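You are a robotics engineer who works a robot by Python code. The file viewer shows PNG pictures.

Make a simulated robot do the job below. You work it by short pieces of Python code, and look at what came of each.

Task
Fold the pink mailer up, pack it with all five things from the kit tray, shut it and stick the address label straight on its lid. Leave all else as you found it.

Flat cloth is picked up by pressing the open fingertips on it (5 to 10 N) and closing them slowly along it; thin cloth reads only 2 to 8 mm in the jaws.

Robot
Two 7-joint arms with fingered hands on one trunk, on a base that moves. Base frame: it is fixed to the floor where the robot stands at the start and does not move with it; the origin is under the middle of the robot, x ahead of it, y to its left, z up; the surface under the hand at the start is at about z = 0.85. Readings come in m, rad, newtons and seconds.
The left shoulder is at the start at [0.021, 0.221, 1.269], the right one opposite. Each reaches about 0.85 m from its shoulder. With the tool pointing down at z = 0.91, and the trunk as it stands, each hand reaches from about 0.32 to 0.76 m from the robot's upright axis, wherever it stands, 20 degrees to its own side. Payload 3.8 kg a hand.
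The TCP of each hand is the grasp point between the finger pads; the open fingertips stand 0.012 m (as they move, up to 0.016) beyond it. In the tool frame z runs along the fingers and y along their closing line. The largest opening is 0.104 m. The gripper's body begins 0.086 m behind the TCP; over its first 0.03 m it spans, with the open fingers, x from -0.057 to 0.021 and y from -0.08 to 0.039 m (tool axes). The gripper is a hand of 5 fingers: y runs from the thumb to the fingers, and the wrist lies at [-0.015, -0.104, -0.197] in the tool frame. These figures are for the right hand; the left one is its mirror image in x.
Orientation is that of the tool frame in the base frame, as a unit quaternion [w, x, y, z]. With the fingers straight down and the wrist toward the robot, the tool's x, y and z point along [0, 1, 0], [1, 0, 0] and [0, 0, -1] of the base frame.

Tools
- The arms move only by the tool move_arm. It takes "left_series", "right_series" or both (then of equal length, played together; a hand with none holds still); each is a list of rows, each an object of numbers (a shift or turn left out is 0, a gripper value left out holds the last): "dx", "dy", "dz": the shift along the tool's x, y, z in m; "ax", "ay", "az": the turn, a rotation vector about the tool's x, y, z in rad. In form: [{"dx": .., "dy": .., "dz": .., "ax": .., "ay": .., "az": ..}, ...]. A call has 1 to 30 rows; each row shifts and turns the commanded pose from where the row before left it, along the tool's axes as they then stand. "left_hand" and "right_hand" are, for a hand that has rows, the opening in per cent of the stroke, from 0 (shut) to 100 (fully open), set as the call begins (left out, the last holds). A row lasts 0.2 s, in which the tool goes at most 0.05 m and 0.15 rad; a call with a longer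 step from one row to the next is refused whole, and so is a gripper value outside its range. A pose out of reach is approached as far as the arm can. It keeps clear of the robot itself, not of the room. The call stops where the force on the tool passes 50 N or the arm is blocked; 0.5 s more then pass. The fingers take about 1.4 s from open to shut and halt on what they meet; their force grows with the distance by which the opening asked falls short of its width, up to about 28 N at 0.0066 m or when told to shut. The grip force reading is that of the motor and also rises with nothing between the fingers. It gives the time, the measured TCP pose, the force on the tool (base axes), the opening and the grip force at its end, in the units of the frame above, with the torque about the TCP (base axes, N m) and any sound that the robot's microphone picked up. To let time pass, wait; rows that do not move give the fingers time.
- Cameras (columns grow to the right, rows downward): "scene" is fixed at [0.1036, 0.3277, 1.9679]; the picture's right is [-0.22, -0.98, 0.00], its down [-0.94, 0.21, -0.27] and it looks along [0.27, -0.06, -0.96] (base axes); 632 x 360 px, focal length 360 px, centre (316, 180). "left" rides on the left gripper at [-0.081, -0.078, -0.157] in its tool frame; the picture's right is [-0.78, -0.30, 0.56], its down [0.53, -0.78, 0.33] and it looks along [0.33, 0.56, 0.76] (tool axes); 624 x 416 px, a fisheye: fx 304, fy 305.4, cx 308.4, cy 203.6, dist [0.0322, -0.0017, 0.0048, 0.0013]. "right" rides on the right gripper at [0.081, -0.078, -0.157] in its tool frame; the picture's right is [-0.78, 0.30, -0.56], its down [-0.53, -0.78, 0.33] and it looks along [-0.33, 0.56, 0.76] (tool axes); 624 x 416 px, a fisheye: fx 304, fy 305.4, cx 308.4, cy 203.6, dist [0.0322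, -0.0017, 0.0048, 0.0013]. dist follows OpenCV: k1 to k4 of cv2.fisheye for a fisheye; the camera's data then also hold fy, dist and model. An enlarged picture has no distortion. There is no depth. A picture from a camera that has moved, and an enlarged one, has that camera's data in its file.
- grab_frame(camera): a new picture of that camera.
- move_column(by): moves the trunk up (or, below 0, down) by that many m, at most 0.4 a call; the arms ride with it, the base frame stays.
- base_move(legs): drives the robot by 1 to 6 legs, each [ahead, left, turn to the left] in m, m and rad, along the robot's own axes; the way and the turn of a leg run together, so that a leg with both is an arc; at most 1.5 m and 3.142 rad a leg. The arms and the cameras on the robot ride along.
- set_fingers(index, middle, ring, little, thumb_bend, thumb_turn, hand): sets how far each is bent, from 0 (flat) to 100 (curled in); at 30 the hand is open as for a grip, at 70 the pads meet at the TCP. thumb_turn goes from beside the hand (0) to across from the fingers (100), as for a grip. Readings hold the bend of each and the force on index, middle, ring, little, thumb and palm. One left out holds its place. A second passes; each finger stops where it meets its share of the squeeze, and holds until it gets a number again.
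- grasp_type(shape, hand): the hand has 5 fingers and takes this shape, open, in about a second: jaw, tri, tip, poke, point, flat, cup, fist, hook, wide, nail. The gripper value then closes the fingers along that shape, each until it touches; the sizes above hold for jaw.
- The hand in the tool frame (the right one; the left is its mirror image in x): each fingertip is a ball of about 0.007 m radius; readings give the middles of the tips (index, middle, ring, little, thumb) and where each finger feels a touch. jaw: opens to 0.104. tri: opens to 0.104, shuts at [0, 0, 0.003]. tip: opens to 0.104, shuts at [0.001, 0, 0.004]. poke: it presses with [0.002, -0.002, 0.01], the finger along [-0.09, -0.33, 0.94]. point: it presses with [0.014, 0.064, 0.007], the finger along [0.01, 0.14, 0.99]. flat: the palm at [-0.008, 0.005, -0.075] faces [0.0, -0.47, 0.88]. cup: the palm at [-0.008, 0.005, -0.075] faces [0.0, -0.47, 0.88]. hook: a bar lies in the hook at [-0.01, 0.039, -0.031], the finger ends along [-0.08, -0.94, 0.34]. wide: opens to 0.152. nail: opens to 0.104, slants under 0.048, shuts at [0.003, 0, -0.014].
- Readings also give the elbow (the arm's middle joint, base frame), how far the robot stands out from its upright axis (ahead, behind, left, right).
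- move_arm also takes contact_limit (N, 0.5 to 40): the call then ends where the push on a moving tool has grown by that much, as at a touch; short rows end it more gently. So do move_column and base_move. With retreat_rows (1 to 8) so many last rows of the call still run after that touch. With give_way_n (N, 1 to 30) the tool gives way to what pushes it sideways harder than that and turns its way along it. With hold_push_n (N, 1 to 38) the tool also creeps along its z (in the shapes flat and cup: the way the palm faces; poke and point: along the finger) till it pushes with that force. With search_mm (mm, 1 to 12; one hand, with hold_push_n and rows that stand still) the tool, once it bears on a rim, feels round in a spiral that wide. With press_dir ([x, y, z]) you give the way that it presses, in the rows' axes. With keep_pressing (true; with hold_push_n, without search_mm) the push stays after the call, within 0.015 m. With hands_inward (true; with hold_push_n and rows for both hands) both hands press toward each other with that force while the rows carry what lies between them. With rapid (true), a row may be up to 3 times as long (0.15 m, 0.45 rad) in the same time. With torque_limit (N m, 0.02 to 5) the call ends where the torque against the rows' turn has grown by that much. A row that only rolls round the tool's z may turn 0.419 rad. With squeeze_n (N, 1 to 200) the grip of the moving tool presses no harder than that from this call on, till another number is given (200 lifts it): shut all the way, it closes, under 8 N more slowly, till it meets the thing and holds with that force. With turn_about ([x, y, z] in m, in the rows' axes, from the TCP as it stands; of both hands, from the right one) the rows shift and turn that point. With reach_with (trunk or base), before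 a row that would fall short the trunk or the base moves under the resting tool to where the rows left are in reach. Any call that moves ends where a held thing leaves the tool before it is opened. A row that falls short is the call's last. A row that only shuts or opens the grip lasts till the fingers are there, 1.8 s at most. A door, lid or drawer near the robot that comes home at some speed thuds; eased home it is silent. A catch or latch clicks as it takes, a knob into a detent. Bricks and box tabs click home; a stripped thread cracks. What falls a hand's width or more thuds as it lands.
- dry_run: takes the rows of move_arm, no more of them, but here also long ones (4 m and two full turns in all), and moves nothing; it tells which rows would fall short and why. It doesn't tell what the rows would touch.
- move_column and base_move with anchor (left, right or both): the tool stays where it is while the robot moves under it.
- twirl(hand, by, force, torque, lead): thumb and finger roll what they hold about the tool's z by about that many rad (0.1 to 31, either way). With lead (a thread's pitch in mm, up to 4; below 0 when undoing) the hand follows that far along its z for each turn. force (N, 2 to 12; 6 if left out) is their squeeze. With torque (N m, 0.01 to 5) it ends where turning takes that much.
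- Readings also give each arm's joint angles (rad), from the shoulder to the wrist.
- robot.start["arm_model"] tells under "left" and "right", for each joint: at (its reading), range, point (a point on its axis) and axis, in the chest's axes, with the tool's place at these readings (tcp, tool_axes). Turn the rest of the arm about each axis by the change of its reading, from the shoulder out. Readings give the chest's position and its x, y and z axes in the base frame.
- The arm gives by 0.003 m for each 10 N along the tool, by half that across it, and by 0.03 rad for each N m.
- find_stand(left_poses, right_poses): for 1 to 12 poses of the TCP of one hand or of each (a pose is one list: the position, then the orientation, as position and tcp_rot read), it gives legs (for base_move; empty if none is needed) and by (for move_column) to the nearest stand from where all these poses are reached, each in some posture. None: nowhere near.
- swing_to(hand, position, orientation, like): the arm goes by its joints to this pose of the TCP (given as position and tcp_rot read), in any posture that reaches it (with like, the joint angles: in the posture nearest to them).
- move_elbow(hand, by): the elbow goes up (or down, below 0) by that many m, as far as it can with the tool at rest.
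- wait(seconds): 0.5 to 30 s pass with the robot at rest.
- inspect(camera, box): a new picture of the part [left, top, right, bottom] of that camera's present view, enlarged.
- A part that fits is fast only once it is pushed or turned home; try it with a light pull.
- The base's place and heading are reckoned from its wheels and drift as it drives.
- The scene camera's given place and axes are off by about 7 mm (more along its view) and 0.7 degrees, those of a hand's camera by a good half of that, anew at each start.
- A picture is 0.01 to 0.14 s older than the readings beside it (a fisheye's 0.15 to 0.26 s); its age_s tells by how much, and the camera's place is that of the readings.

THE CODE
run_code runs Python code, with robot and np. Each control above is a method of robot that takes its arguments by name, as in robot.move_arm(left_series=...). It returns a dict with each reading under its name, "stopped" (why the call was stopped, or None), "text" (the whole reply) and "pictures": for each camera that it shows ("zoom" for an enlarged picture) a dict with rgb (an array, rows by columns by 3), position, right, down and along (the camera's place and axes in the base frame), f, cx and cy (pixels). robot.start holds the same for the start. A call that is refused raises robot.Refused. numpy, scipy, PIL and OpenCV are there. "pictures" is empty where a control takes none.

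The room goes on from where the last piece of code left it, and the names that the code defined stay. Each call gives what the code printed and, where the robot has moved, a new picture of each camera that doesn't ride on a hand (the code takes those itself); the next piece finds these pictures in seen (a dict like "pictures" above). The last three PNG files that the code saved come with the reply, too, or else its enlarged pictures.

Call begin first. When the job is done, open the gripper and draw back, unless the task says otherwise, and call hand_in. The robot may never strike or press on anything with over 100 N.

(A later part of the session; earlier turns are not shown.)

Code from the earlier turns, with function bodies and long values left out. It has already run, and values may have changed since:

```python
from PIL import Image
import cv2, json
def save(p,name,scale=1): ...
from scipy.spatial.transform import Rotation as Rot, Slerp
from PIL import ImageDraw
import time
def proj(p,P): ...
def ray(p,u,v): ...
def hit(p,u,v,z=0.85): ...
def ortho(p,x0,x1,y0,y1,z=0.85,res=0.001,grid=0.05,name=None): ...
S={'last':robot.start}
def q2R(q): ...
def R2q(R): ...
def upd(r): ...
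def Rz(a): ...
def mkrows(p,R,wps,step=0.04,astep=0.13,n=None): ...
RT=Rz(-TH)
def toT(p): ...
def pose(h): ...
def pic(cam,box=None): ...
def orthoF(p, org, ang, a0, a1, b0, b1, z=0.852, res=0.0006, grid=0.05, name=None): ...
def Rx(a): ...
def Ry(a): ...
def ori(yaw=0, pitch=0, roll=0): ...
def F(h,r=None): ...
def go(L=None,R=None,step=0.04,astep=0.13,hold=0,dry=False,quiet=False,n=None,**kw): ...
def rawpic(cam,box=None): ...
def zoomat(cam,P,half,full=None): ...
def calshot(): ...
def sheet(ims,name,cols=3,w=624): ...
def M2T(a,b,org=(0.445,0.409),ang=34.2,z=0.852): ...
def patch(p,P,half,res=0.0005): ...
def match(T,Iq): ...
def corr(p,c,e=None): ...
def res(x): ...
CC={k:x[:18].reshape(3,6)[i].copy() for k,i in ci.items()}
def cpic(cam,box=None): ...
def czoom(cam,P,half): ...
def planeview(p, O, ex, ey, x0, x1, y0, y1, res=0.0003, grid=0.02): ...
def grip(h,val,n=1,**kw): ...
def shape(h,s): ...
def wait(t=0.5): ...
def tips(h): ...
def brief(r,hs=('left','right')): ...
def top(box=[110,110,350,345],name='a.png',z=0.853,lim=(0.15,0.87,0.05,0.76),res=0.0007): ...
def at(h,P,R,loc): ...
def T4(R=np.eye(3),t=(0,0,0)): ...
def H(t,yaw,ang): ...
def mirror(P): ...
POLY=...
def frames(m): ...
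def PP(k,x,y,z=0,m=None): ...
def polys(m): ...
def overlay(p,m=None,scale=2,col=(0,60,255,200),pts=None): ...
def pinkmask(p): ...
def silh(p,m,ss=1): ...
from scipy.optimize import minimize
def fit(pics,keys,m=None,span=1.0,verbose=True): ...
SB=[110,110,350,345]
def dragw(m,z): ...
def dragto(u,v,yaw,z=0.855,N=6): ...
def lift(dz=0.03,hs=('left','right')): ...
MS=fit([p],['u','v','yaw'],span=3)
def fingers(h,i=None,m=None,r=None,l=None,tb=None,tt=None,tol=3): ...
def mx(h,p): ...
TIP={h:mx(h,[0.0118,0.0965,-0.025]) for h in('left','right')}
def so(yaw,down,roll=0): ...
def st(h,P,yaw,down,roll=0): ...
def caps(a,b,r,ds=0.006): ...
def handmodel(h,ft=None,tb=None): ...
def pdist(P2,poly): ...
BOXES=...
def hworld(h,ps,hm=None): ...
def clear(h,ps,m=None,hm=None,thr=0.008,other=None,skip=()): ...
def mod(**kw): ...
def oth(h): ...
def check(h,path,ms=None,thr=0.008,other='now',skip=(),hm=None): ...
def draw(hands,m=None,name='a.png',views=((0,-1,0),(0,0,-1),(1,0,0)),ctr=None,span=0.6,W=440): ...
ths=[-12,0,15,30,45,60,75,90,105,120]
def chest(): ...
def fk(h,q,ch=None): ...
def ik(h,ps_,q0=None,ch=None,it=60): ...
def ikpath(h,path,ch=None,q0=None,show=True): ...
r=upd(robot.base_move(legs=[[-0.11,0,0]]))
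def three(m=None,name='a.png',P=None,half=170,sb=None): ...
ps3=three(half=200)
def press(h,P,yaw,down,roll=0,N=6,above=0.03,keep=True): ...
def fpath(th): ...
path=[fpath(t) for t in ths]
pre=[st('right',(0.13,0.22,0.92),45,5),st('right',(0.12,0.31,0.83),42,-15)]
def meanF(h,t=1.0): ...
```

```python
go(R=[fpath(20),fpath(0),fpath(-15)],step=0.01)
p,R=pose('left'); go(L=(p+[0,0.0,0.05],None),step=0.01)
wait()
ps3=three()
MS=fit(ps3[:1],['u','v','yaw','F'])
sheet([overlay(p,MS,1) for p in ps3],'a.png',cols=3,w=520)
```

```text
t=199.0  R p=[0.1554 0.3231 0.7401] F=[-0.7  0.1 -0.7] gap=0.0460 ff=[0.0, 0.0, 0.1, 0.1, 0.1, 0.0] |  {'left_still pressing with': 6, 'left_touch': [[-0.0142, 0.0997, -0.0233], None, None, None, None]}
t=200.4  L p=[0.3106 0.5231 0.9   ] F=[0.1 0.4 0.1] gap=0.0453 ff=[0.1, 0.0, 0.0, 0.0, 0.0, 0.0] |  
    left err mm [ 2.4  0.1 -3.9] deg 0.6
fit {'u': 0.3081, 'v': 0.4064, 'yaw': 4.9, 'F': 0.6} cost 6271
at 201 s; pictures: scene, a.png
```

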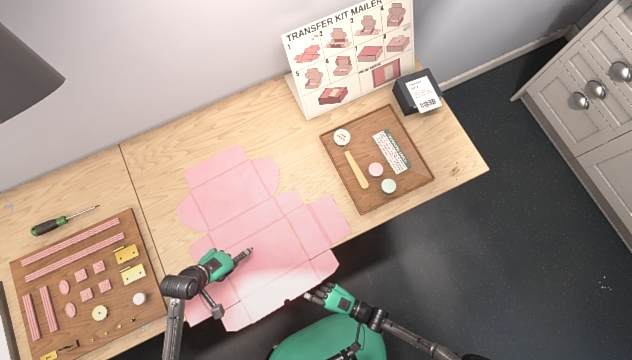

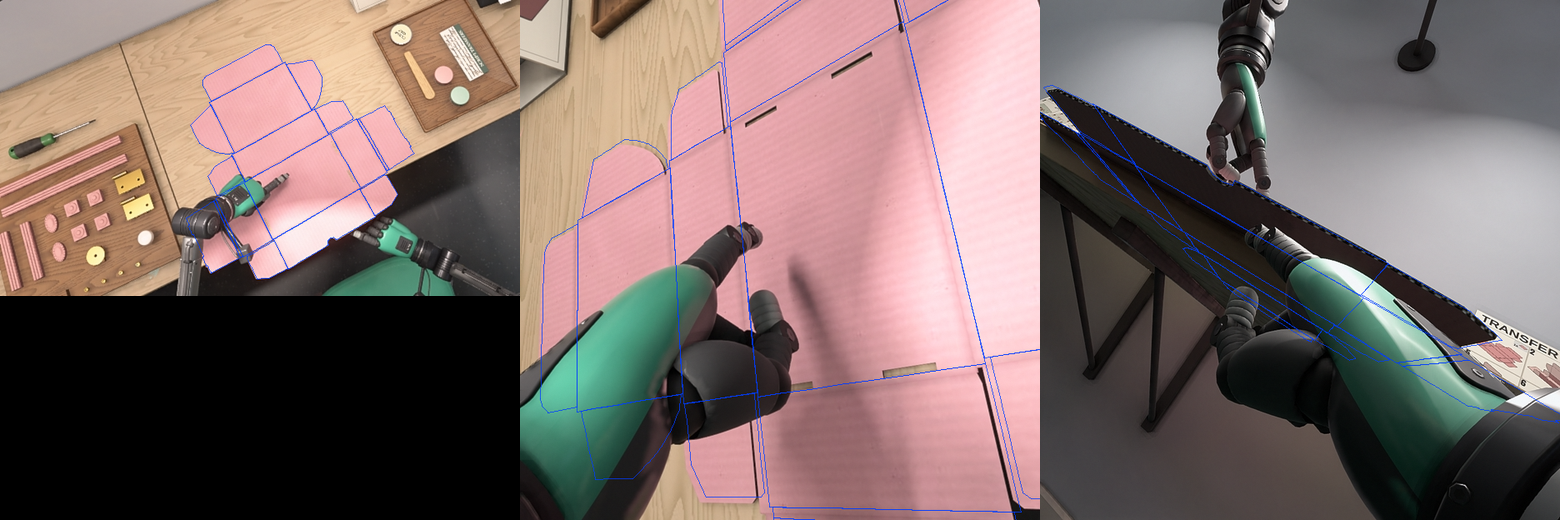

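```python
MS['F']=2
go(L=(pose('left')[0]+[0,0,0.04],None),quiet=True)
shape('left','tip'); grip('left',100); r=wait(1.5); print(r['left_fingertips'])
def twohold(h,P,R,N=12,pre=0.04):
    K=h[0].upper(); ft=np.array(S['last'][h+'_fingertips']); mid=(ft[0]+ft[4])/2
    # level the two tips
    d=R@(ft[0]-ft[4]); ax=np.cross(d,[0,0,1.]); ax/=np.linalg.norm(ax); R=Rot.from_rotvec(-ax*np.arcsin(d[2]/np.linalg.norm(d))).as_matrix()@R
    P=np.array(P,float)
    go(**{K:[at(h,P+[0,0,pre+0.007],R,mid),at(h,P+[0,0,0.013],R,mid)]},quiet=True)
    r=go(**{K:at(h,P+[0,0,-0.004],R,mid)},step=0.004,contact_limit=3,quiet=True)
    r=upd(robot.move_arm(**{h+'_series':[{'dx':0}]*8},hold_push_n=N,press_dir=[float(a) for a in R.T@[0,0,-1]],keep_pressing=True)); brief(r,[h]); print('tips',tips(h)[[0,4]])
RhL=ori(-90+MS['yaw'],0,-20)
hp=at('left',PP('base',-0.03,0.0,0.008),RhL,[0,0,0.002])
check('left',[hp]*3,[mod(F=t) for t in (90,110,125)])
go(L=[(hp[0]+[0,0,0.05],RhL),hp],dry=True)
```

```text
[[0.0002, 0.058, 0.0022], [0.0086, -0.0043, -0.047], [0.0249, -0.0071, -0.0557], [0.0354, -0.009, -0.0615], [0.0002, -0.06, 0.0011]]
  0 {'base:I3': 0, 'base:T3': 0, 'table:I3': 2, 'table:T3': 2}
  1 {'base:I3': 0, 'base:T3': 0, 'table:I3': 2, 'table:T3': 2}
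  2 {'base:I3': 0, 'base:T3': 0, 'F:T2': 6, 'F:I1': 5, 'F:T1': 8, 'table:I3': 2, 'table:T3': 2}
DRY every row is in reach
at 204 s; pictures: scene
```

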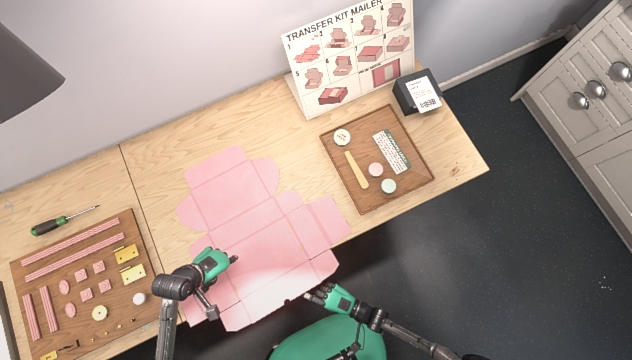

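```python
twohold('left',PP('base',-0.03,0.0,0.001),RhL,12)
def fpath(th): return st('right',PP('F',0.054,0.025,-0.0085,mod(F=th)),35+MS['yaw'],np.interp(th,[0,30,90,135],[-15,-8,15,35]))
ths=[-12,0,15,30,45,60,75,90,105,120]
check('right',[fpath(t) for t in ths],[mod(F=max(t,0)) for t in ths],skip=('I3','I2'))
go(R=[fpath(t) for t in ths],dry=True)
go(R=fpath(-10),step=0.01)
for th in (10,25,40,55,70,85):
    go(R=fpath(th),step=0.006,quiet=True)
    f=meanF('right'); print(th,np.round(f,2),S['last']['right_finger forces'][0],np.round(tips('right')[0],4),'L',S['last']['left_finger forces'])
three(mod(F=85));
```

```text
t=209.2  L p=[0.2776 0.4047 0.8616] F=[0.1 0.3 0.3] gap=0.0901 ff=[0.0, 0.0, 0.0, 0.0, 0.8, 0.0] | STOP: stopped in row 4 (left hand): the force on the tool changed by as much as was asked; the commanded pose now li {'left_touch': [None, None, None, None, [0.0039, -0.0655, 0.0074]]}
    left err mm [-1.   1.8 11. ] deg 0.3
t=211.4  L p=[0.2792 0.4034 0.8607] F=[-1.   0.3 12.1] gap=0.0895 ff=[4.2, 0.1, 0.0, 0.1, 8.0, 0.1] |  {'left_mean force': [-0.29, 0.92, 10.56], 'left_still pressing with': 12, 'left_touch': [[0.0038, 0.0621, 0.0071], None, None, None, [0.0042, -0.0657, 0.0063]], 'right_mean force': [0.06, -0.01, 0.07]}
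tips [[0.284  0.3464 0.8586]
 [0.2723 0.4635 0.86  ]]
DRY every row is in reach
t=212.3  R p=[0.1623 0.3369 0.7415] F=[-0.4 -0.4  0.5] gap=0.0455 ff=[0.0, 0.0, 0.1, 0.1, 0.1, 0.0] |  {'left_still pressing with': 12, 'left_touch': [[0.0042, 0.0565, 0.0088], None, None, None, [0.0062, -0.0647, 0.0069]]}
10 [-0.34 -0.15 -2.54] 2.9 [0.1809 0.3708 0.8502] L [4.5, 0.0, 0.0, 0.1, 8.1, 0.1]
25 [-1.29 -0.18 -4.17] 4.9 [0.1794 0.3707 0.8674] L [3.5, 0.0, 0.0, 0.1, 7.9, 0.0]
40 [-2.93  0.31 -2.95] 2.6 [0.1845 0.3732 0.8766] L [4.6, 0.1, 0.1, 0.0, 7.4, 0.0]
55 [-2.81 -0.12 -2.73] 4.4 [0.1973 0.3722 0.8949] L [4.2, 0.0, 0.0, 0.0, 7.1, 0.0]
70 [-3.41  0.18 -1.45] 2.0 [0.2052 0.3722 0.8882] L [5.4, 0.0, 0.0, 0.1, 7.5, 0.1]
85 [-3.7   0.54 -1.28] 3.8 [0.2207 0.3723 0.9006] L [4.6, 0.1, 0.0, 0.0, 7.3, 0.0]
at 226 s; pictures: scene, a.png
```

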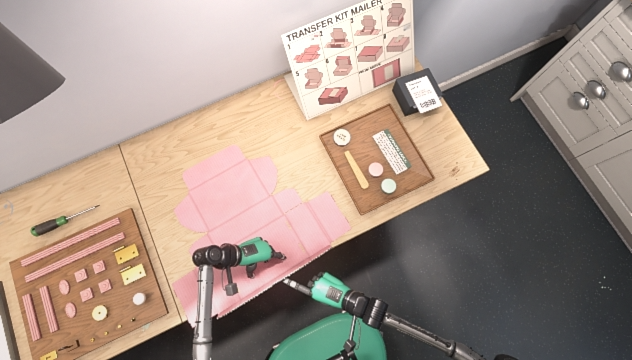

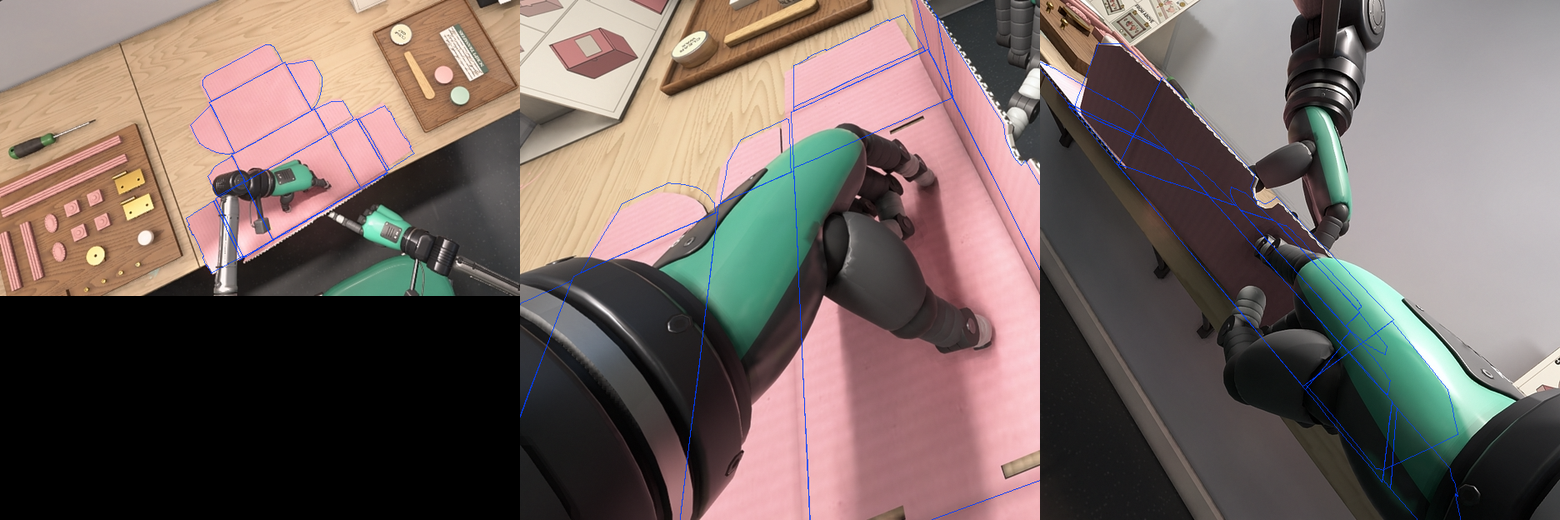

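```python
for th in (100,112,124):
    go(R=fpath(th),step=0.006,quiet=True)
    f=meanF('right'); print(th,np.round(f,2),S['last']['right_finger forces'][0],np.round(tips('right')[0],4),'L',S['last']['left_finger forces'])
pa=[cpic('scene',[170,200,350,345]),cpic('right')]
m1=fit(pa[:1],['u','v','yaw','F'],mod(F=120))
go(R=[fpath(100),fpath(80),fpath(60),fpath(40)],step=0.008); wait(1)
pb=[cpic('scene',[170,200,350,345]),cpic('right')]
m2=fit(pb[:1],['u','v','yaw','F'],mod(F=80))
sheet([overlay(p,m1,1) for p in pa]+[overlay(p,m2,1) for p in pb],'a.png',cols=2,w=632)
```

```text
100 [-3.92  0.09  0.16] 3.2 [0.2364 0.3752 0.9116] L [6.5, 0.1, 0.0, 0.0, 5.9, 0.0]
112 [-2.63 -0.19  0.63] 2.8 [0.2462 0.3825 0.9114] L [6.6, 0.1, 0.0, 0.0, 5.7, 0.0]
124 [-2.62  0.61  0.93] 2.6 [0.2639 0.3756 0.9106] L [7.0, 0.1, 0.0, 0.1, 5.1, 0.1]
fit {'u': 0.3103, 'v': 0.4048, 'yaw': 6.2, 'F': 129.4} cost 977
t=238.0  R p=[0.1544 0.326  0.7957] F=[-1.1  0.7  0. ] gap=0.0453 ff=[0.0, 0.1, 0.0, 0.1, 0.0, 0.1] |  {'left_still pressing with': 12, 'left_touch': [[0.0038, 0.055, 0.0104], None, None, None, [0.003, -0.0616, 0.0081]]}
fit {'u': 0.3111, 'v': 0.4046, 'yaw': 6.3, 'F': 79.9} cost 526
at 239 s; pictures: scene, a.png
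```

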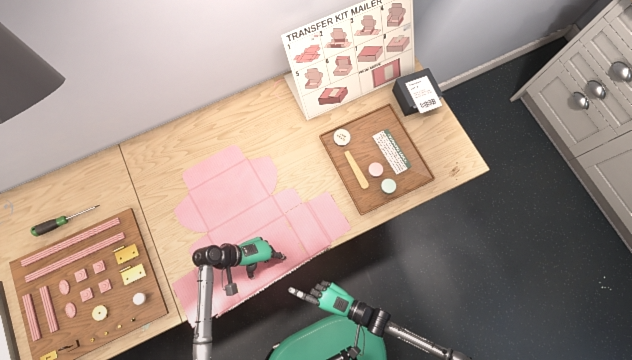

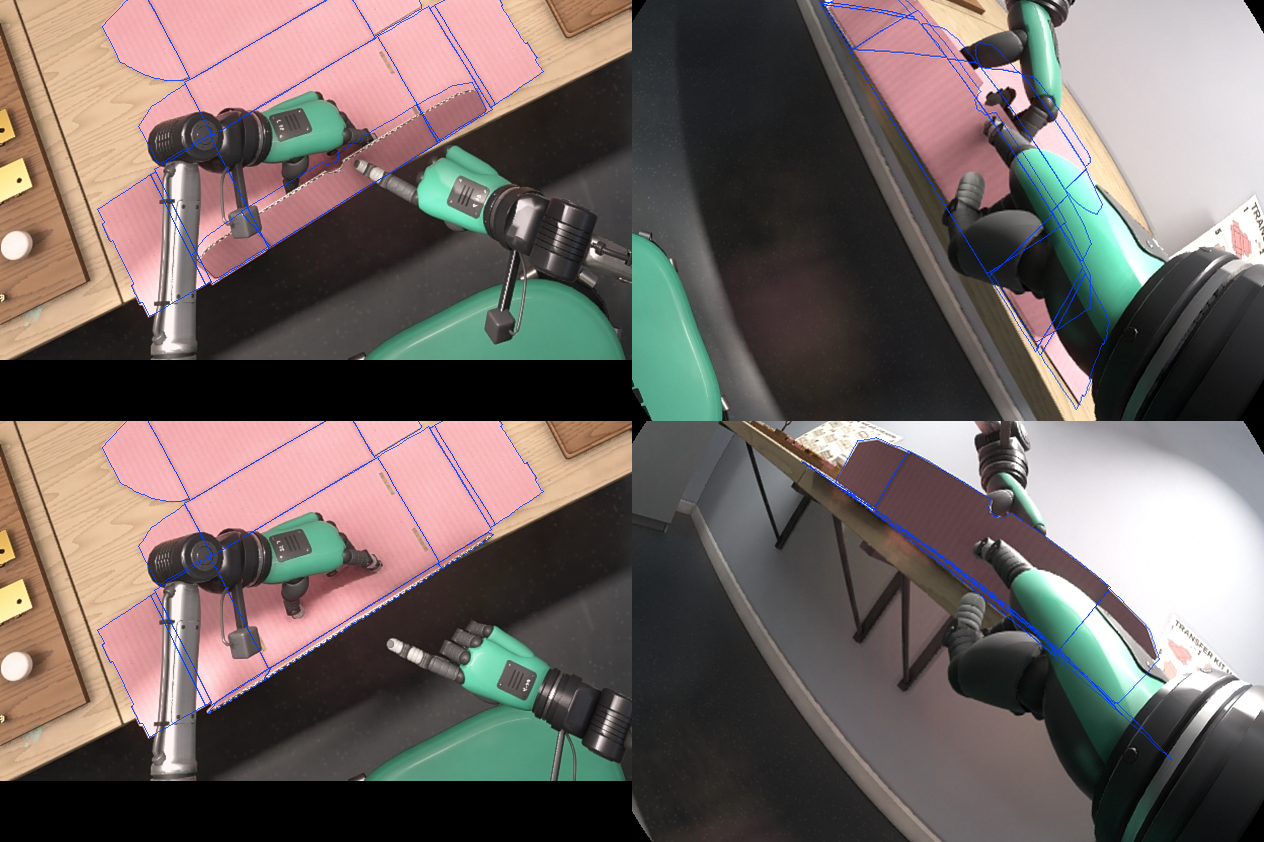

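```python
HINGE0={k:True for k in POLY if k!='base'}
def edgepts(m,keys=None,ds=0.004):
    T=frames(m); Ps=[];Ds=[];Ks=[]
    for k in (keys or POLY):
        poly=np.array(POLY[k])
        for i in range(len(poly)):
            a,b=poly[i],poly[(i+1)%len(poly)]; w=1.0
            if k=='base' or (a[0]==0 and b[0]==0): continue
            if k[0] in 'r' and abs(a[0]-b[0])<1e-6: continue
            L=np.linalg.norm(b-a); n=max(1,int(L/ds)); t=(np.arange(n)+0.5)/n; Q=a+t[:,None]*(b-a)
            Ps.append(np.c_[Q,np.zeros(n),np.ones(n)]@T[k].T); Ds.append(np.tile(T[k][:3,:2]@((b-a)/L),(n,1))); Ks+=[k]*n
    return np.concatenate(Ps)[:,:3],np.concatenate(Ds),np.array(Ks)
def visible(p,P,m):
    o=p['position']; D=P-o; ok=np.ones(len(P),bool); L=np.linalg.norm(D,axis=1)
    for k,T in frames(m).items():
        oo=(o-T[:3,3])@T[:3,:3]; dd=D@T[:3,:3]
        with np.errstate(all='ignore'): t=-oo[2]/dd[:,2]
        c=(t>0)&(t<1-0.006/L)
        if c.any():
            Q=oo[:2]+dd[c,:2]*t[c,None]; ok[np.where(c)[0][pdist(Q,POLY[k])==0]]=False
    if 'occ' in p:
        C,rad=p['occ']; U=D/L[:,None]; t=(C-o)@U.T; d2=((C-o)**2).sum(1)[:,None]-t**2
        ok&=~((t>0.03)&(t<L[None]+0.005)&(d2<(rad[:,None]+0.004)**2)).any(0)
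    ok&=(D@p['along'])>0.03
    uv=proj(p,P); Hh,W=p['rgb'].shape[:2]; ok&=(uv[:,0]>4)&(uv[:,1]>4)&(uv[:,0]<W-5)&(uv[:,1]<Hh-5)
    return ok
def occl():
    Cs=[];Rr=[]
    for h in('left','right'):
        C,r_,lab=hworld(h,pose(h)); k=lab!='cam'; pts=fk(h,S['last'][h+'_joint angles'])[2]
        arm=np.array(caps(pts[3],pts[5],0.035)+[(*pts[3],0.07)])
        Cs+=[C,arm[:,:3]]; Rr+=[r_,arm[:,3]]
    return np.concatenate(Cs),np.concatenate(Rr)
_cpic=cpic
def cpic(cam,box=None):
    p=corr(rawpic(cam,box),CC[cam]); p['occ']=occl(); return p
from scipy.ndimage import map_coordinates
def tens(p,sig):
    key=('ten',sig)
    if key not in p:
        im=np.log(np.asarray(p['rgb']).astype('float32')+25); f=np.stack([im.mean(-1),2.5*(im[...,1]-im[...,2]),2*(im[...,0]-im[...,1])],-1)
        f=cv2.GaussianBlur(f,(0,0),0.8); gx=cv2.Sobel(f,cv2.CV_32F,1,0)/8; gy=cv2.Sobel(f,cv2.CV_32F,0,1)/8
        a,b,c=(gx*gx).sum(-1),(gx*gy).sum(-1),(gy*gy).sum(-1); n=1/(a+c+0.035**2)
        p[key]=[cv2.GaussianBlur(z*n,(0,0),sig) for z in (a,b,c)]
    return p[key]
def escore(p,P,D,sig):
    if len(P)==0: return 0.
    uv=proj(p,P); t=proj(p,P+D*0.001)-uv; ln=np.linalg.norm(t,axis=1); t/=ln[:,None]+1e-9; nx,ny=-t[:,1],t[:,0]
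    a,b,c=[map_coordinates(z,[uv[:,1],uv[:,0]],order=1,mode='constant') for z in tens(p,sig)]
    w=np.minimum(1,ln/np.median(ln))
    return float((w*((a*nx*nx+2*b*nx*ny+c*ny*ny)-0.3*(a+c))).sum())
CH={'F':['F','eFL','eFR'],'B':['B','eBL','eBR'],'lid':['lid','dL','dR','T'],'SL':['SL','rL'],'SR':['SR','rR'],'rL':['rL','IL'],'rR':['rR','IR']}
def scan(pics,key,m=None,rng=20,panels=None,verbose=True):
    m=dict(m or MS); ths=m[key]+np.arange(-rng,rng+0.01,1.0); sc=[]
    for th in ths:
        mm=dict(m); mm[key]=th; P,D,K=edgepts(mm,panels or CH.get(key,[key])); s=0
        for p in pics:
            v=visible(p,P,mm); s+=escore(p,P[v],D[v],1.5)
        sc.append(s)
    sc=np.array(sc); i=sc.argmax(); th=ths[i]
    if 0<i<len(sc)-1: th+=0.5*(sc[i-1]-sc[i+1])/(sc[i-1]-2*sc[i]+sc[i+1])
    far=np.abs(ths-th)>5; m[key]=float(th)
    if verbose: print('scan',key,'%.1f'%th,'score %.1f'%sc[i],'next %.1f@%.0f'%((sc[far].max(),ths[far][sc[far].argmax()]) if far.any() else (0,0)))
    return m
def efit(pics,keys,m=None,sigs=(4,1.5),panels=None,verbose=True):
    m=dict(m or MS); sc=np.array([0.002 if k in('u','v','z') else (0.6 if k in('yaw','pitch','roll') else 2.0) for k in keys]); n=len(keys)
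    for sig in sigs:
        P,D,K=edgepts(m,panels); vs=[visible(p,P,m) for p in pics]; x0=np.array([m[k] for k in keys],float)
        def cost(x):
            mm=dict(m); mm.update(zip(keys,x0+x*sc)); P,D,K=edgepts(mm,panels)
            return -sum(escore(p,P[v],D[v],sig) for p,v in zip(pics,vs))
        o=minimize(cost,np.zeros(n),method='Nelder-Mead',options=dict(initial_simplex=np.vstack([np.zeros(n),np.eye(n)*sig*0.6]),xatol=0.05,fatol=0.05,maxfev=70*n,adaptive=n>4))
        m.update(zip(keys,[float(a) for a in x0+o.x*sc]))
    if verbose: print('efit',{k:round(m[k],4 if k in('u','v','z') else 1) for k in keys},'score %.0f/%d'%(-o.fun,sum(v.sum() for v in vs)))
    return m
def overlay(p,m=None,scale=2,col=(0,60,255,255),pts=None):
    I=Image.fromarray(np.asarray(p['rgb']).astype('uint8')); I=I.resize((int(I.width*scale),int(I.height*scale)),Image.LANCZOS); d=ImageDraw.Draw(I,'RGBA')
    if m is not False:
        m=m or MS; P,D,K=edgepts(m,None,0.005); P=P[visible(p,P,m)]
        for q in (proj(p,P)+0.5)*scale: d.rectangle([q[0]-0.7,q[1]-0.7,q[0]+0.7,q[1]+0.7],fill=col)
    if pts is not None:
        for q in (proj(p,np.asarray(pts))+0.5)*scale: d.ellipse([q[0]-3,q[1]-3,q[0]+3,q[1]+3],outline=(255,255,0,255))
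    return I
t0=time.time()
m1=efit(pa,['u','v','yaw'],m1); m1=scan(pa,'F',m1,25)
m2=efit(pb,['u','v','yaw'],m2); m2=scan(pb,'F',m2); print(time.time()-t0)
wait(20)
pc=[cpic('scene',[170,200,350,345]),cpic('right')]
m3=efit(pc,['u','v','yaw'],m2); MS=scan(pc,'F',m3)
sheet([overlay(pa[0],m1,1),overlay(pc[0],MS,1)],'a.png',cols=2,w=632)
```

```text
efit {'u': 0.3109, 'v': 0.405, 'yaw': 6.3} score 319/1390
scan F 117.9 score 89.3 next 68.6@112
efit {'u': 0.3118, 'v': 0.4053, 'yaw': 6.3} score 323/1052
scan F 81.8 score 132.9 next 103.9@87
2.9784913063049316
efit {'u': 0.3114, 'v': 0.4055, 'yaw': 6.2} score 280/729
scan F 81.9 score 130.2 next 95.8@88
at 261 s; pictures: scene, a.png
```

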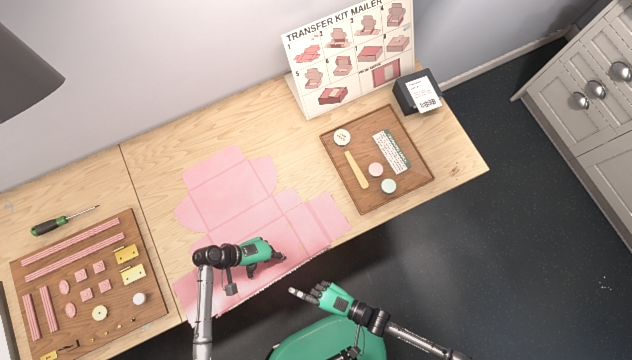

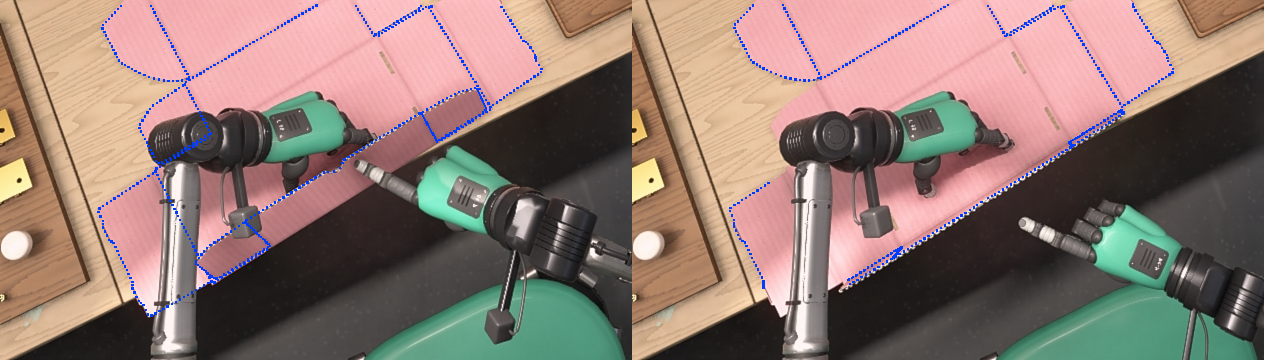

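```python
FB=[170,200,350,345]
def meas(key,guess,rng=15,cams=('right',),base=True,box=None,m=None,verbose=True):
    pcs=[cpic('scene',box or FB)]+[cpic(c) for c in cams]; m=dict(m or MS); m[key]=guess
    if base: m=efit(pcs[:1],['u','v','yaw'],m,panels=[k for k in POLY if k not in CH.get(key,[key])],verbose=False)
    m=scan(pcs,key,m,rng,verbose=verbose); S['pcs']=pcs
    return m
go(R=[fpath(60),fpath(80),fpath(100),fpath(115),fpath(123)],step=0.007,quiet=True); wait()
m=meas('F',120); print(m['u'],m['v'],m['yaw'],S['last']['right_finger forces'][0])
th=123
for i in range(2):
    if m['F']<123:
        th+=124.5-m['F']; go(R=fpath(th),step=0.003,quiet=True); wait(); m=meas('F',124,m=m)
go(R=[fpath(100),fpath(80),fpath(60)],step=0.008,quiet=True); wait()
MS=meas('F',87); print(MS['u'],MS['v'],MS['yaw'])
```

```text
scan F 116.5 score 62.1 next 41.6@111
0.3109570076114947 0.4054673673801316 6.220145702201848 2.8
scan F 123.4 score 65.8 next 48.9@118
scan F 92.2 score 108.5 next 96.4@85
0.31126046495429455 0.40544880502237257 6.202211164239674
at 273 s; pictures: scene, 372_zoom.png, 376_zoom.png, 380_zoom.png
```

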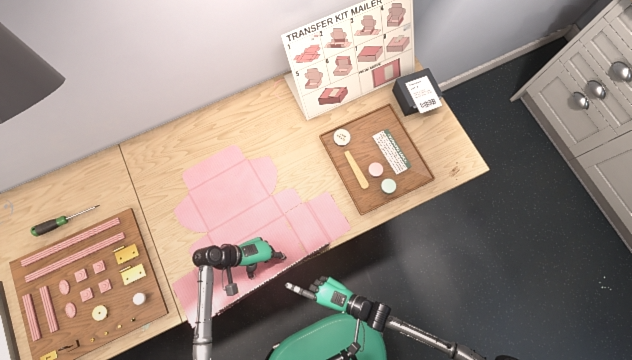

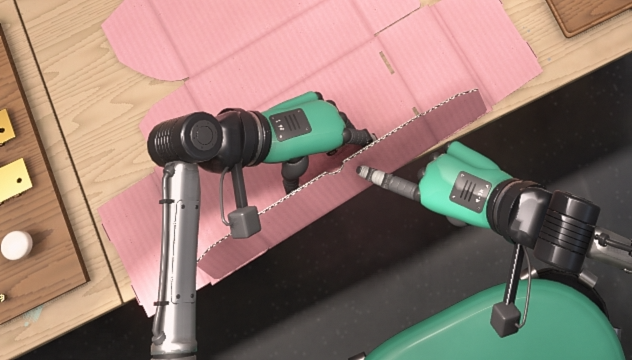

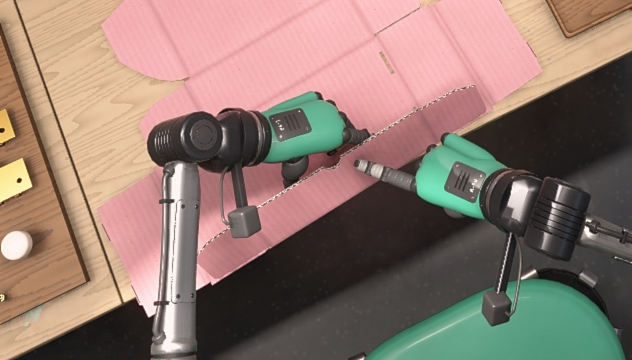

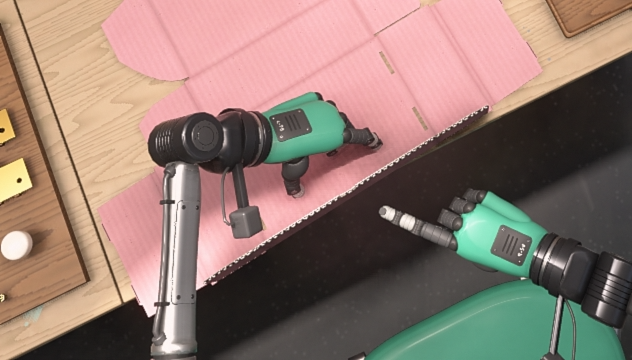

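```python
go(R=st('right',(0.16,0.22,0.93),70,25),quiet=True); wait()
P=PP('F',0.04,0.12); 
pcs=[cpic('scene',[270,220,350,300]),czoom('right',P,80),czoom('left',P,80)]
for p in pcs: scan([p],'F',MS,10)
sheet([overlay(p,mod(F=90),1) for p in pcs],'a.png',cols=3,w=520)
```

```text
scan F 92.2 score 42.1 next 37.5@84
scan F 93.9 score 16.2 next 7.4@99
scan F 95.2 score 32.8 next 20.8@89
at 278 s; pictures: scene, a.png
```

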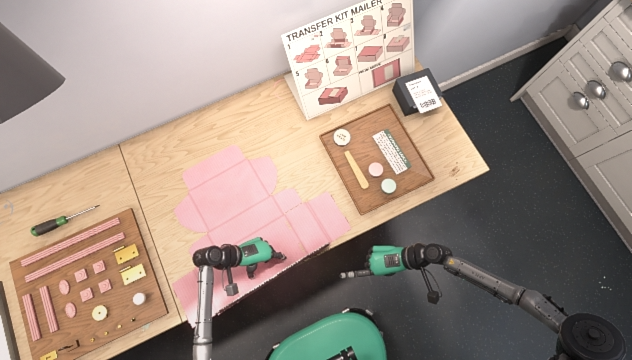

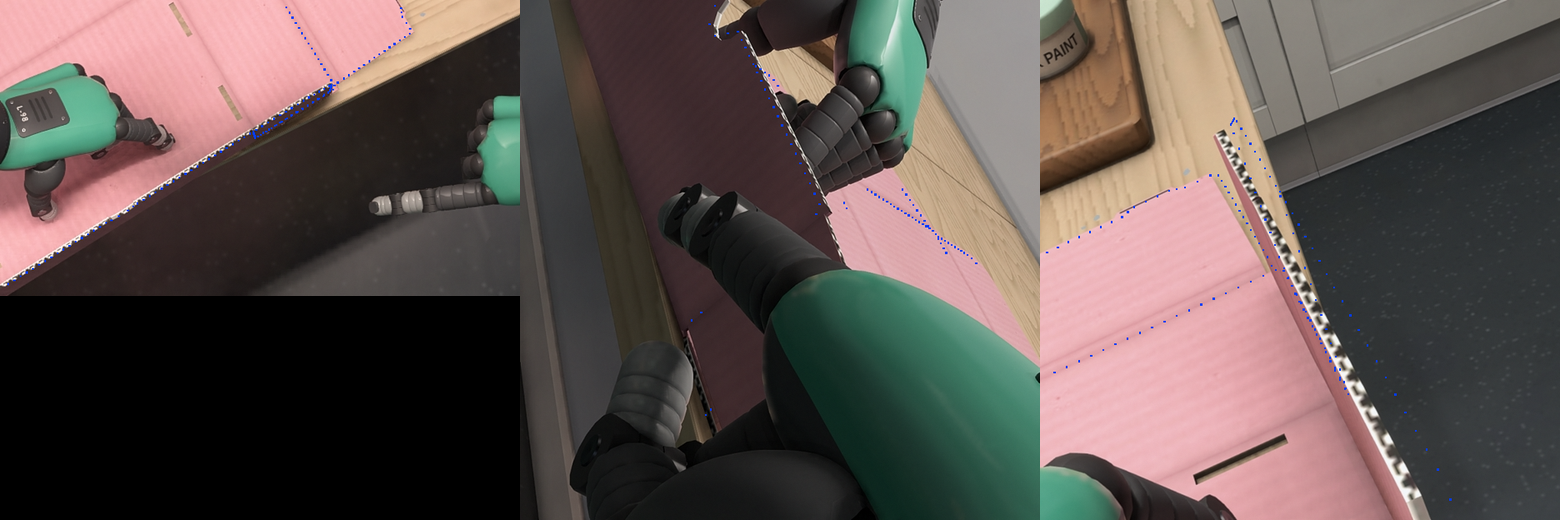

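```python
MS['F']=93.5
def fpull(th): return st('right',PP('F',0.056,0.098,0.009,mod(F=th)),98+MS['yaw'],50)
ths=[104,90,75,60,52]
path=[(fpull(104)[0]+[0,0,0.05],fpull(104)[1])]+[fpull(t) for t in ths]
pre=[st('right',(0.17,0.22,0.98),80,40)]
check('right',pre+path,[MS,MS]+[mod(F=min(t,93.5)) for t in ths],skip=('I3',))
t=go(R=pre+path,dry=True)
```

```text
3 {'F:I2': 2, 'eFR:I2': 3}
  4 {'F:I2': 5, 'eFR:I2': 6}
  5 {'F:I2': 7}
DRY every row is in reach
at 280 s; pictures: scene
```

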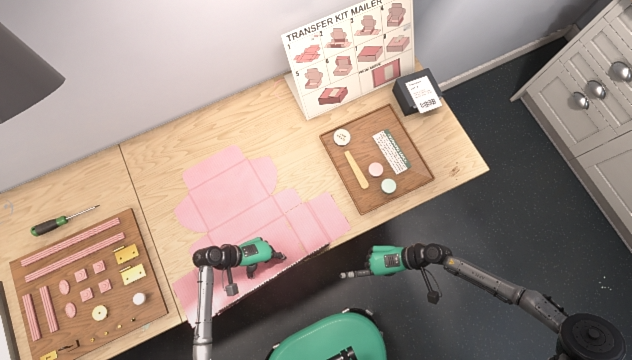

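```python
go(R=pre+path[:2],step=0.025,quiet=True)
def pullto(th):
    go(R=[fpull(t) for t in np.linspace(95,th,4)],step=0.006,quiet=True); wait()
    print('force',S['last']['right_finger forces'][0],tips('right')[0])
    m=meas('F',th+5,cams=('left','right'))
    go(R=[fpull(t) for t in np.linspace(th,103,4)[1:]],step=0.008,quiet=True); wait()
    return meas('F',90,cams=('left','right'),rng=10)
MS=pullto(58); print(MS['u'],MS['v'],MS['yaw'])
def show(m=None,ps_=None,name='a.png',w=520):
    sheet([overlay(p,m,1.0) for p in (ps_ or S['pcs'])],name,cols=3,w=w)
show()
```

```text
force 0.8 [0.2276 0.2982 0.9066]
scan F 58.6 score 152.3 next 66.7@53
scan F 85.6 score 98.9 next 70.1@80
0.31138253577461517 0.4058362665018403 6.130115355173414
at 292 s; pictures: scene, a.png
```

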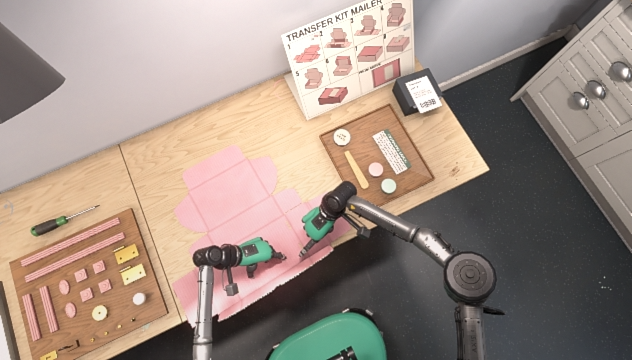

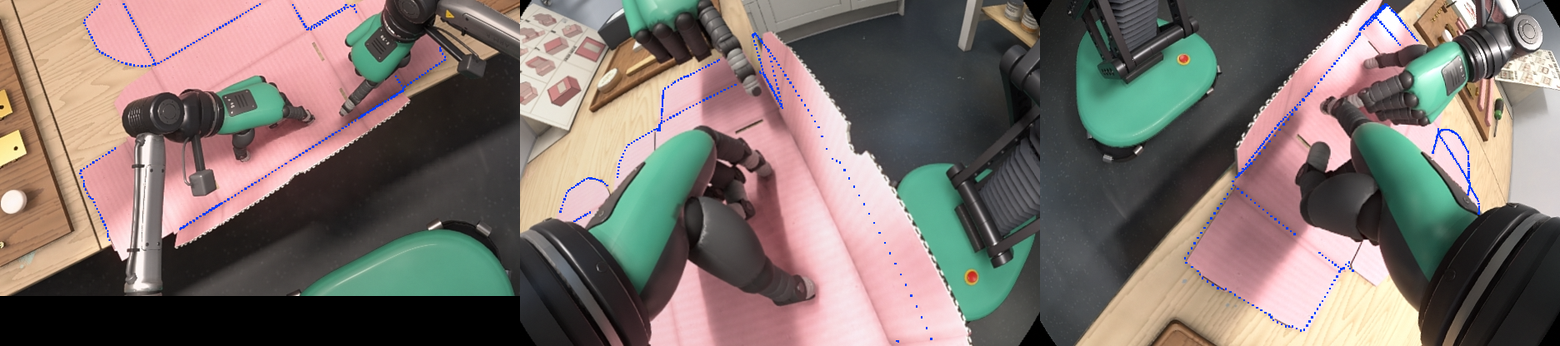

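```python
MS=scan(S['pcs'],'F',mod(F=62),15)
go(R=[(pose('right')[0]+[0,0,0.06],None),st('right',(0.13,0.30,0.96),60,25),fpath(40)],step=0.03,quiet=True)
for th in (65,75,85,95):
    go(R=fpath(th),step=0.005,quiet=True)
    f=meanF('right'); print(th,np.round(f,2),S['last']['right_finger forces'][0],end=' '); m=meas('F',th,cams=('left','right'),base=False)
go(R=[fpath(80),fpath(60),fpath(45)],step=0.008,quiet=True); wait()
MS=meas('F',80,rng=25,cams=('left','right')); show()
```

```text
scan F 70.3 score 142.1 next 80.2@65
65 [ 0.06 -0.09 -0.01] 0.0 scan F 70.4 score 123.3 next 95.1@65
75 [-0.12 -0.   -0.1 ] 0.0 scan F 73.8 score 133.8 next 76.4@68
85 [-0.61  0.11 -0.51] 0.9 scan F 84.2 score 139.1 next 90.8@79
95 [-1.08 -0.    0.26] 0.9 scan F 90.1 score 126.9 next 106.9@85
scan F 80.2 score 160.6 next 113.5@86
at 311 s; pictures: scene, a.png
```

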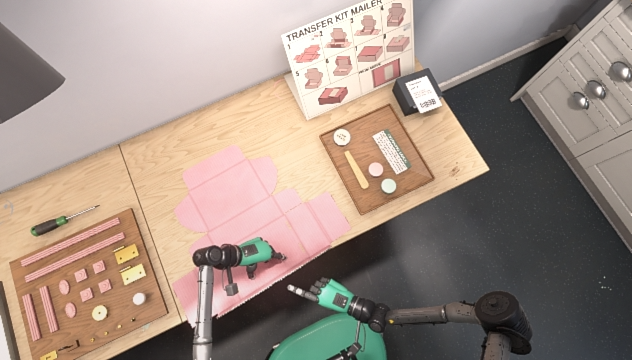

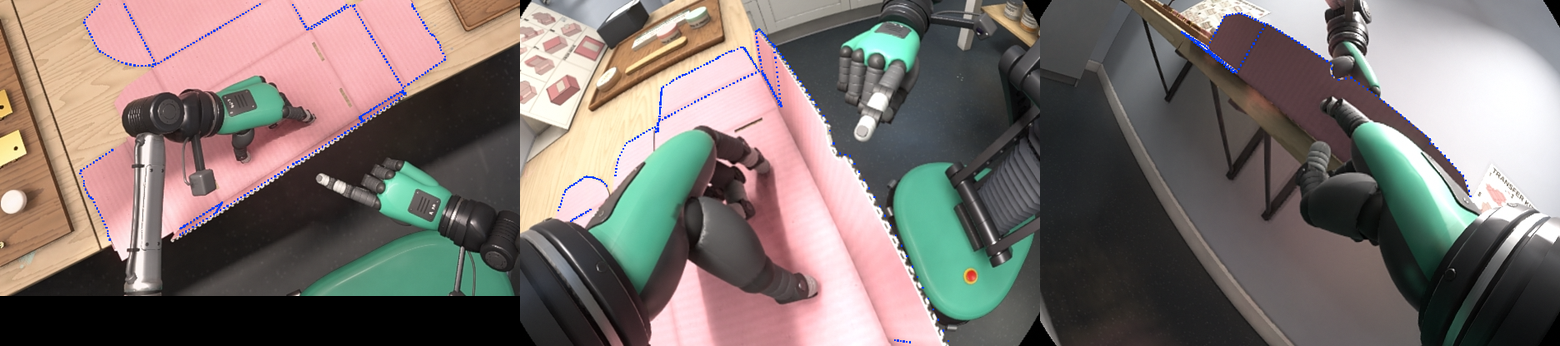

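```python
for th in (108,114,120):
    go(R=[fpath(75),fpath(95),fpath(th)],step=0.007,quiet=True); wait()
    print(th,S['last']['right_finger forces'][0],end=' '); m=meas('F',th-5,cams=('left','right'),base=False)
    go(R=[fpath(90),fpath(70)],step=0.008,quiet=True); wait()
    MS=meas('F',87,rng=12,cams=('left','right'),base=False)
    if MS['F']>87: break
show()
```

```text
108 1.4 scan F 96.8 score 135.7 next 112.9@102
scan F 80.4 score 140.0 next 97.4@86
114 2.1 scan F 111.0 score 118.4 next 79.5@105
scan F 82.0 score 143.4 next 95.5@77
120 2.5 scan F 113.3 score 108.1 next 75.6@108
scan F 84.1 score 146.1 next 100.9@79
at 330 s; pictures: scene, a.png
```

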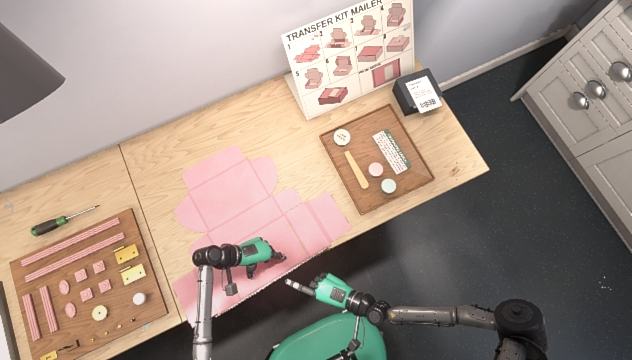

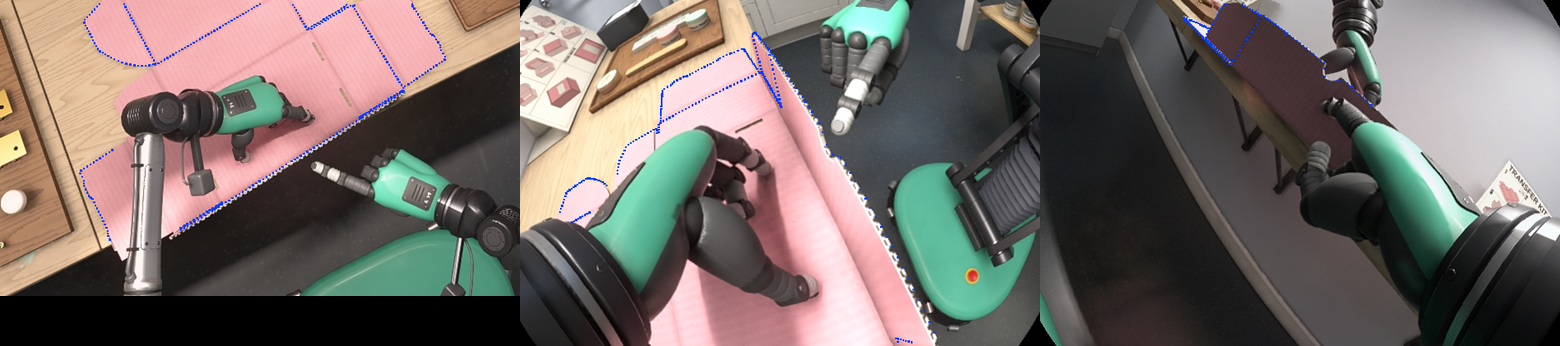

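```python
for th in (124,127,130):
    go(R=[fpath(75),fpath(95),fpath(th)],step=0.007,quiet=True); wait()
    print(th,S['last']['right_finger forces'][0],end=' '); m=meas('F',th-5,cams=('left','right'),base=False)
    go(R=[fpath(90),fpath(70)],step=0.008,quiet=True); wait()
    MS=meas('F',87,rng=12,cams=('left','right'),base=False)
    if MS['F']>87.5: break
show()
```

```text
124 2.4 scan F 118.7 score 104.8 next 74.2@113
scan F 87.0 score 151.3 next 105.8@82
127 2.7 scan F 121.1 score 87.6 next 58.4@116
scan F 90.4 score 144.1 next 118.3@85
at 343 s; pictures: scene, a.png
```

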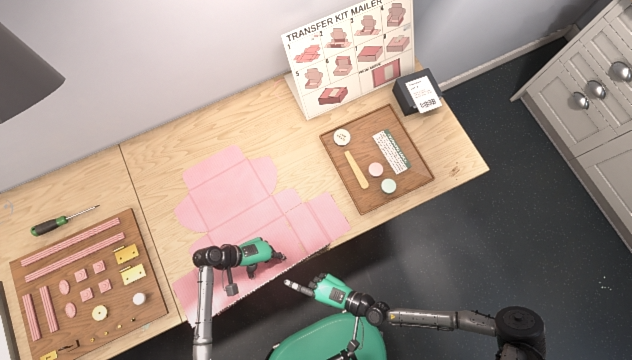

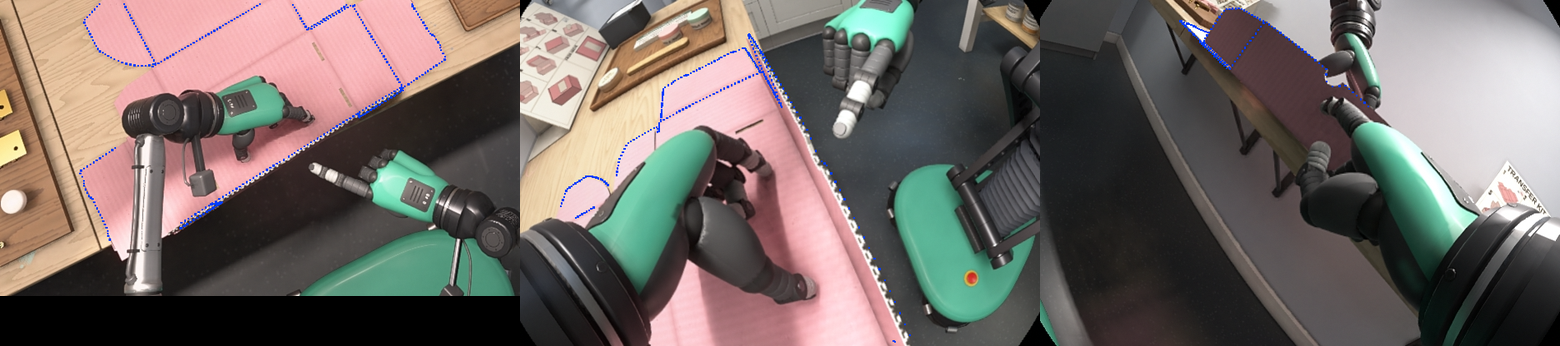

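```python
def epathFR(th): return st('right',PP('eFR',0.052,-0.028,-0.0085,mod(eFR=th)),MS['yaw']+np.interp(th,[0,90,130],[15,75,100]),52)
ths=[-20,0,20,40,60,80,100,115,128]
path=[epathFR(t) for t in ths]
pre=[st('right',(0.16,0.25,0.92),30,40)]
check('right',pre+path,[MS]+[mod(eFR=max(t,0)) for t in ths],skip=('I3',))
check('left',[pose('left')],[mod(eFR=125)],other=None,skip=('base','table'))
t=go(R=pre+path,dry=True)
```

```text
8 {'eFR:I2': 8}
  9 {'eFR:I2': 8}
DRY every row is in reach
at 345 s; pictures: scene
```

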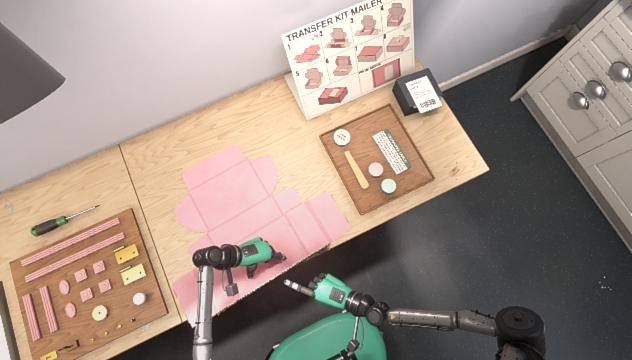

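```python
go(R=pre+path[:1],step=0.03,quiet=True)
for th in (15,35,60):
    go(R=[epathFR(th-10),epathFR(th)],step=0.006,quiet=True)
    f=meanF('right',0.6); print(th,np.round(f,2),S['last']['right_finger forces'][0])
m=meas('eFR',55,rng=25,cams=('left','right')); m=scan(S['pcs'],'F',m,12); show(m)
```

```text
15 [-0.87 -0.4  -0.56] 0.9
35 [-0.46 -0.48 -0.18] 1.2
60 [-0.07 -1.06  0.  ] 0.6
scan eFR 76.3 score 33.8 next 26.6@71
scan F 90.6 score 114.6 next 82.2@85
at 357 s; pictures: scene, a.png
```

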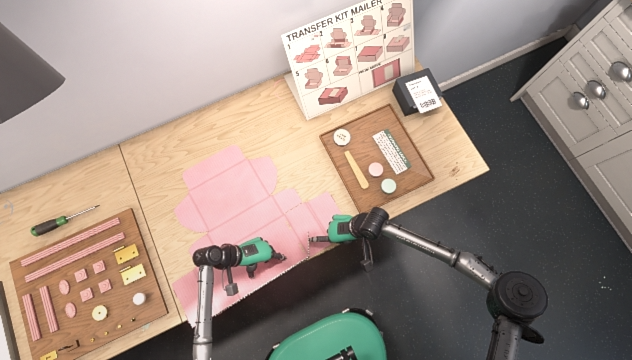

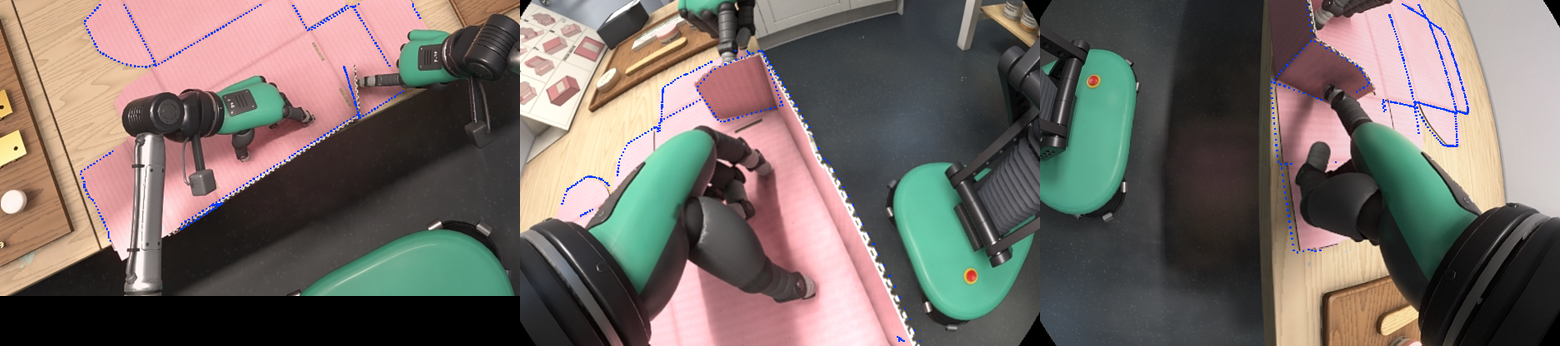

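```python
def escore(p,P,D,sig):
    if len(P)==0: return 0.
    uv=proj(p,P); t=proj(p,P+D*0.001)-uv; ln=np.linalg.norm(t,axis=1); t/=ln[:,None]+1e-9; nx,ny=-t[:,1],t[:,0]
    a,b,c=[map_coordinates(z,[uv[:,1],uv[:,0]],order=1,mode='constant') for z in tens(p,sig)]
    w=np.minimum(1,ln/np.median(ln))
    return float((w*(0.6*(a*nx*nx+2*b*nx*ny+c*ny*ny)+0.4*(a+c)-0.2)).sum())
for p in S['pcs']: scan([p],'eFR',mod(eFR=60),25)
go(R=[epathFR(t) for t in (80,100,115,126)],step=0.006,quiet=True); wait()
print(S['last']['right_finger forces'][0]); m=meas('eFR',122,rng=20,cams=('left','right')); pa=S['pcs']
go(R=[epathFR(t) for t in (110,90,70)],step=0.007,quiet=True); wait()
MS=meas('eFR',92,rng=20,cams=('left','right')); MS=scan(S['pcs'],'F',MS,12)
sheet([overlay(p,m,1) for p in pa]+[overlay(p,MS,1) for p in S['pcs']],'a.png',cols=3,w=520)
```

```text
scan eFR 66.8 score 19.1 next 15.6@61
scan eFR 74.3 score 20.3 next 11.5@80
scan eFR 77.8 score 15.2 next 12.0@83
1.2
scan eFR 127.8 score 38.3 next 34.6@133
scan eFR 93.3 score 42.9 next 36.5@99
scan F 84.7 score 153.9 next 89.1@79
at 369 s; pictures: scene, a.png
```

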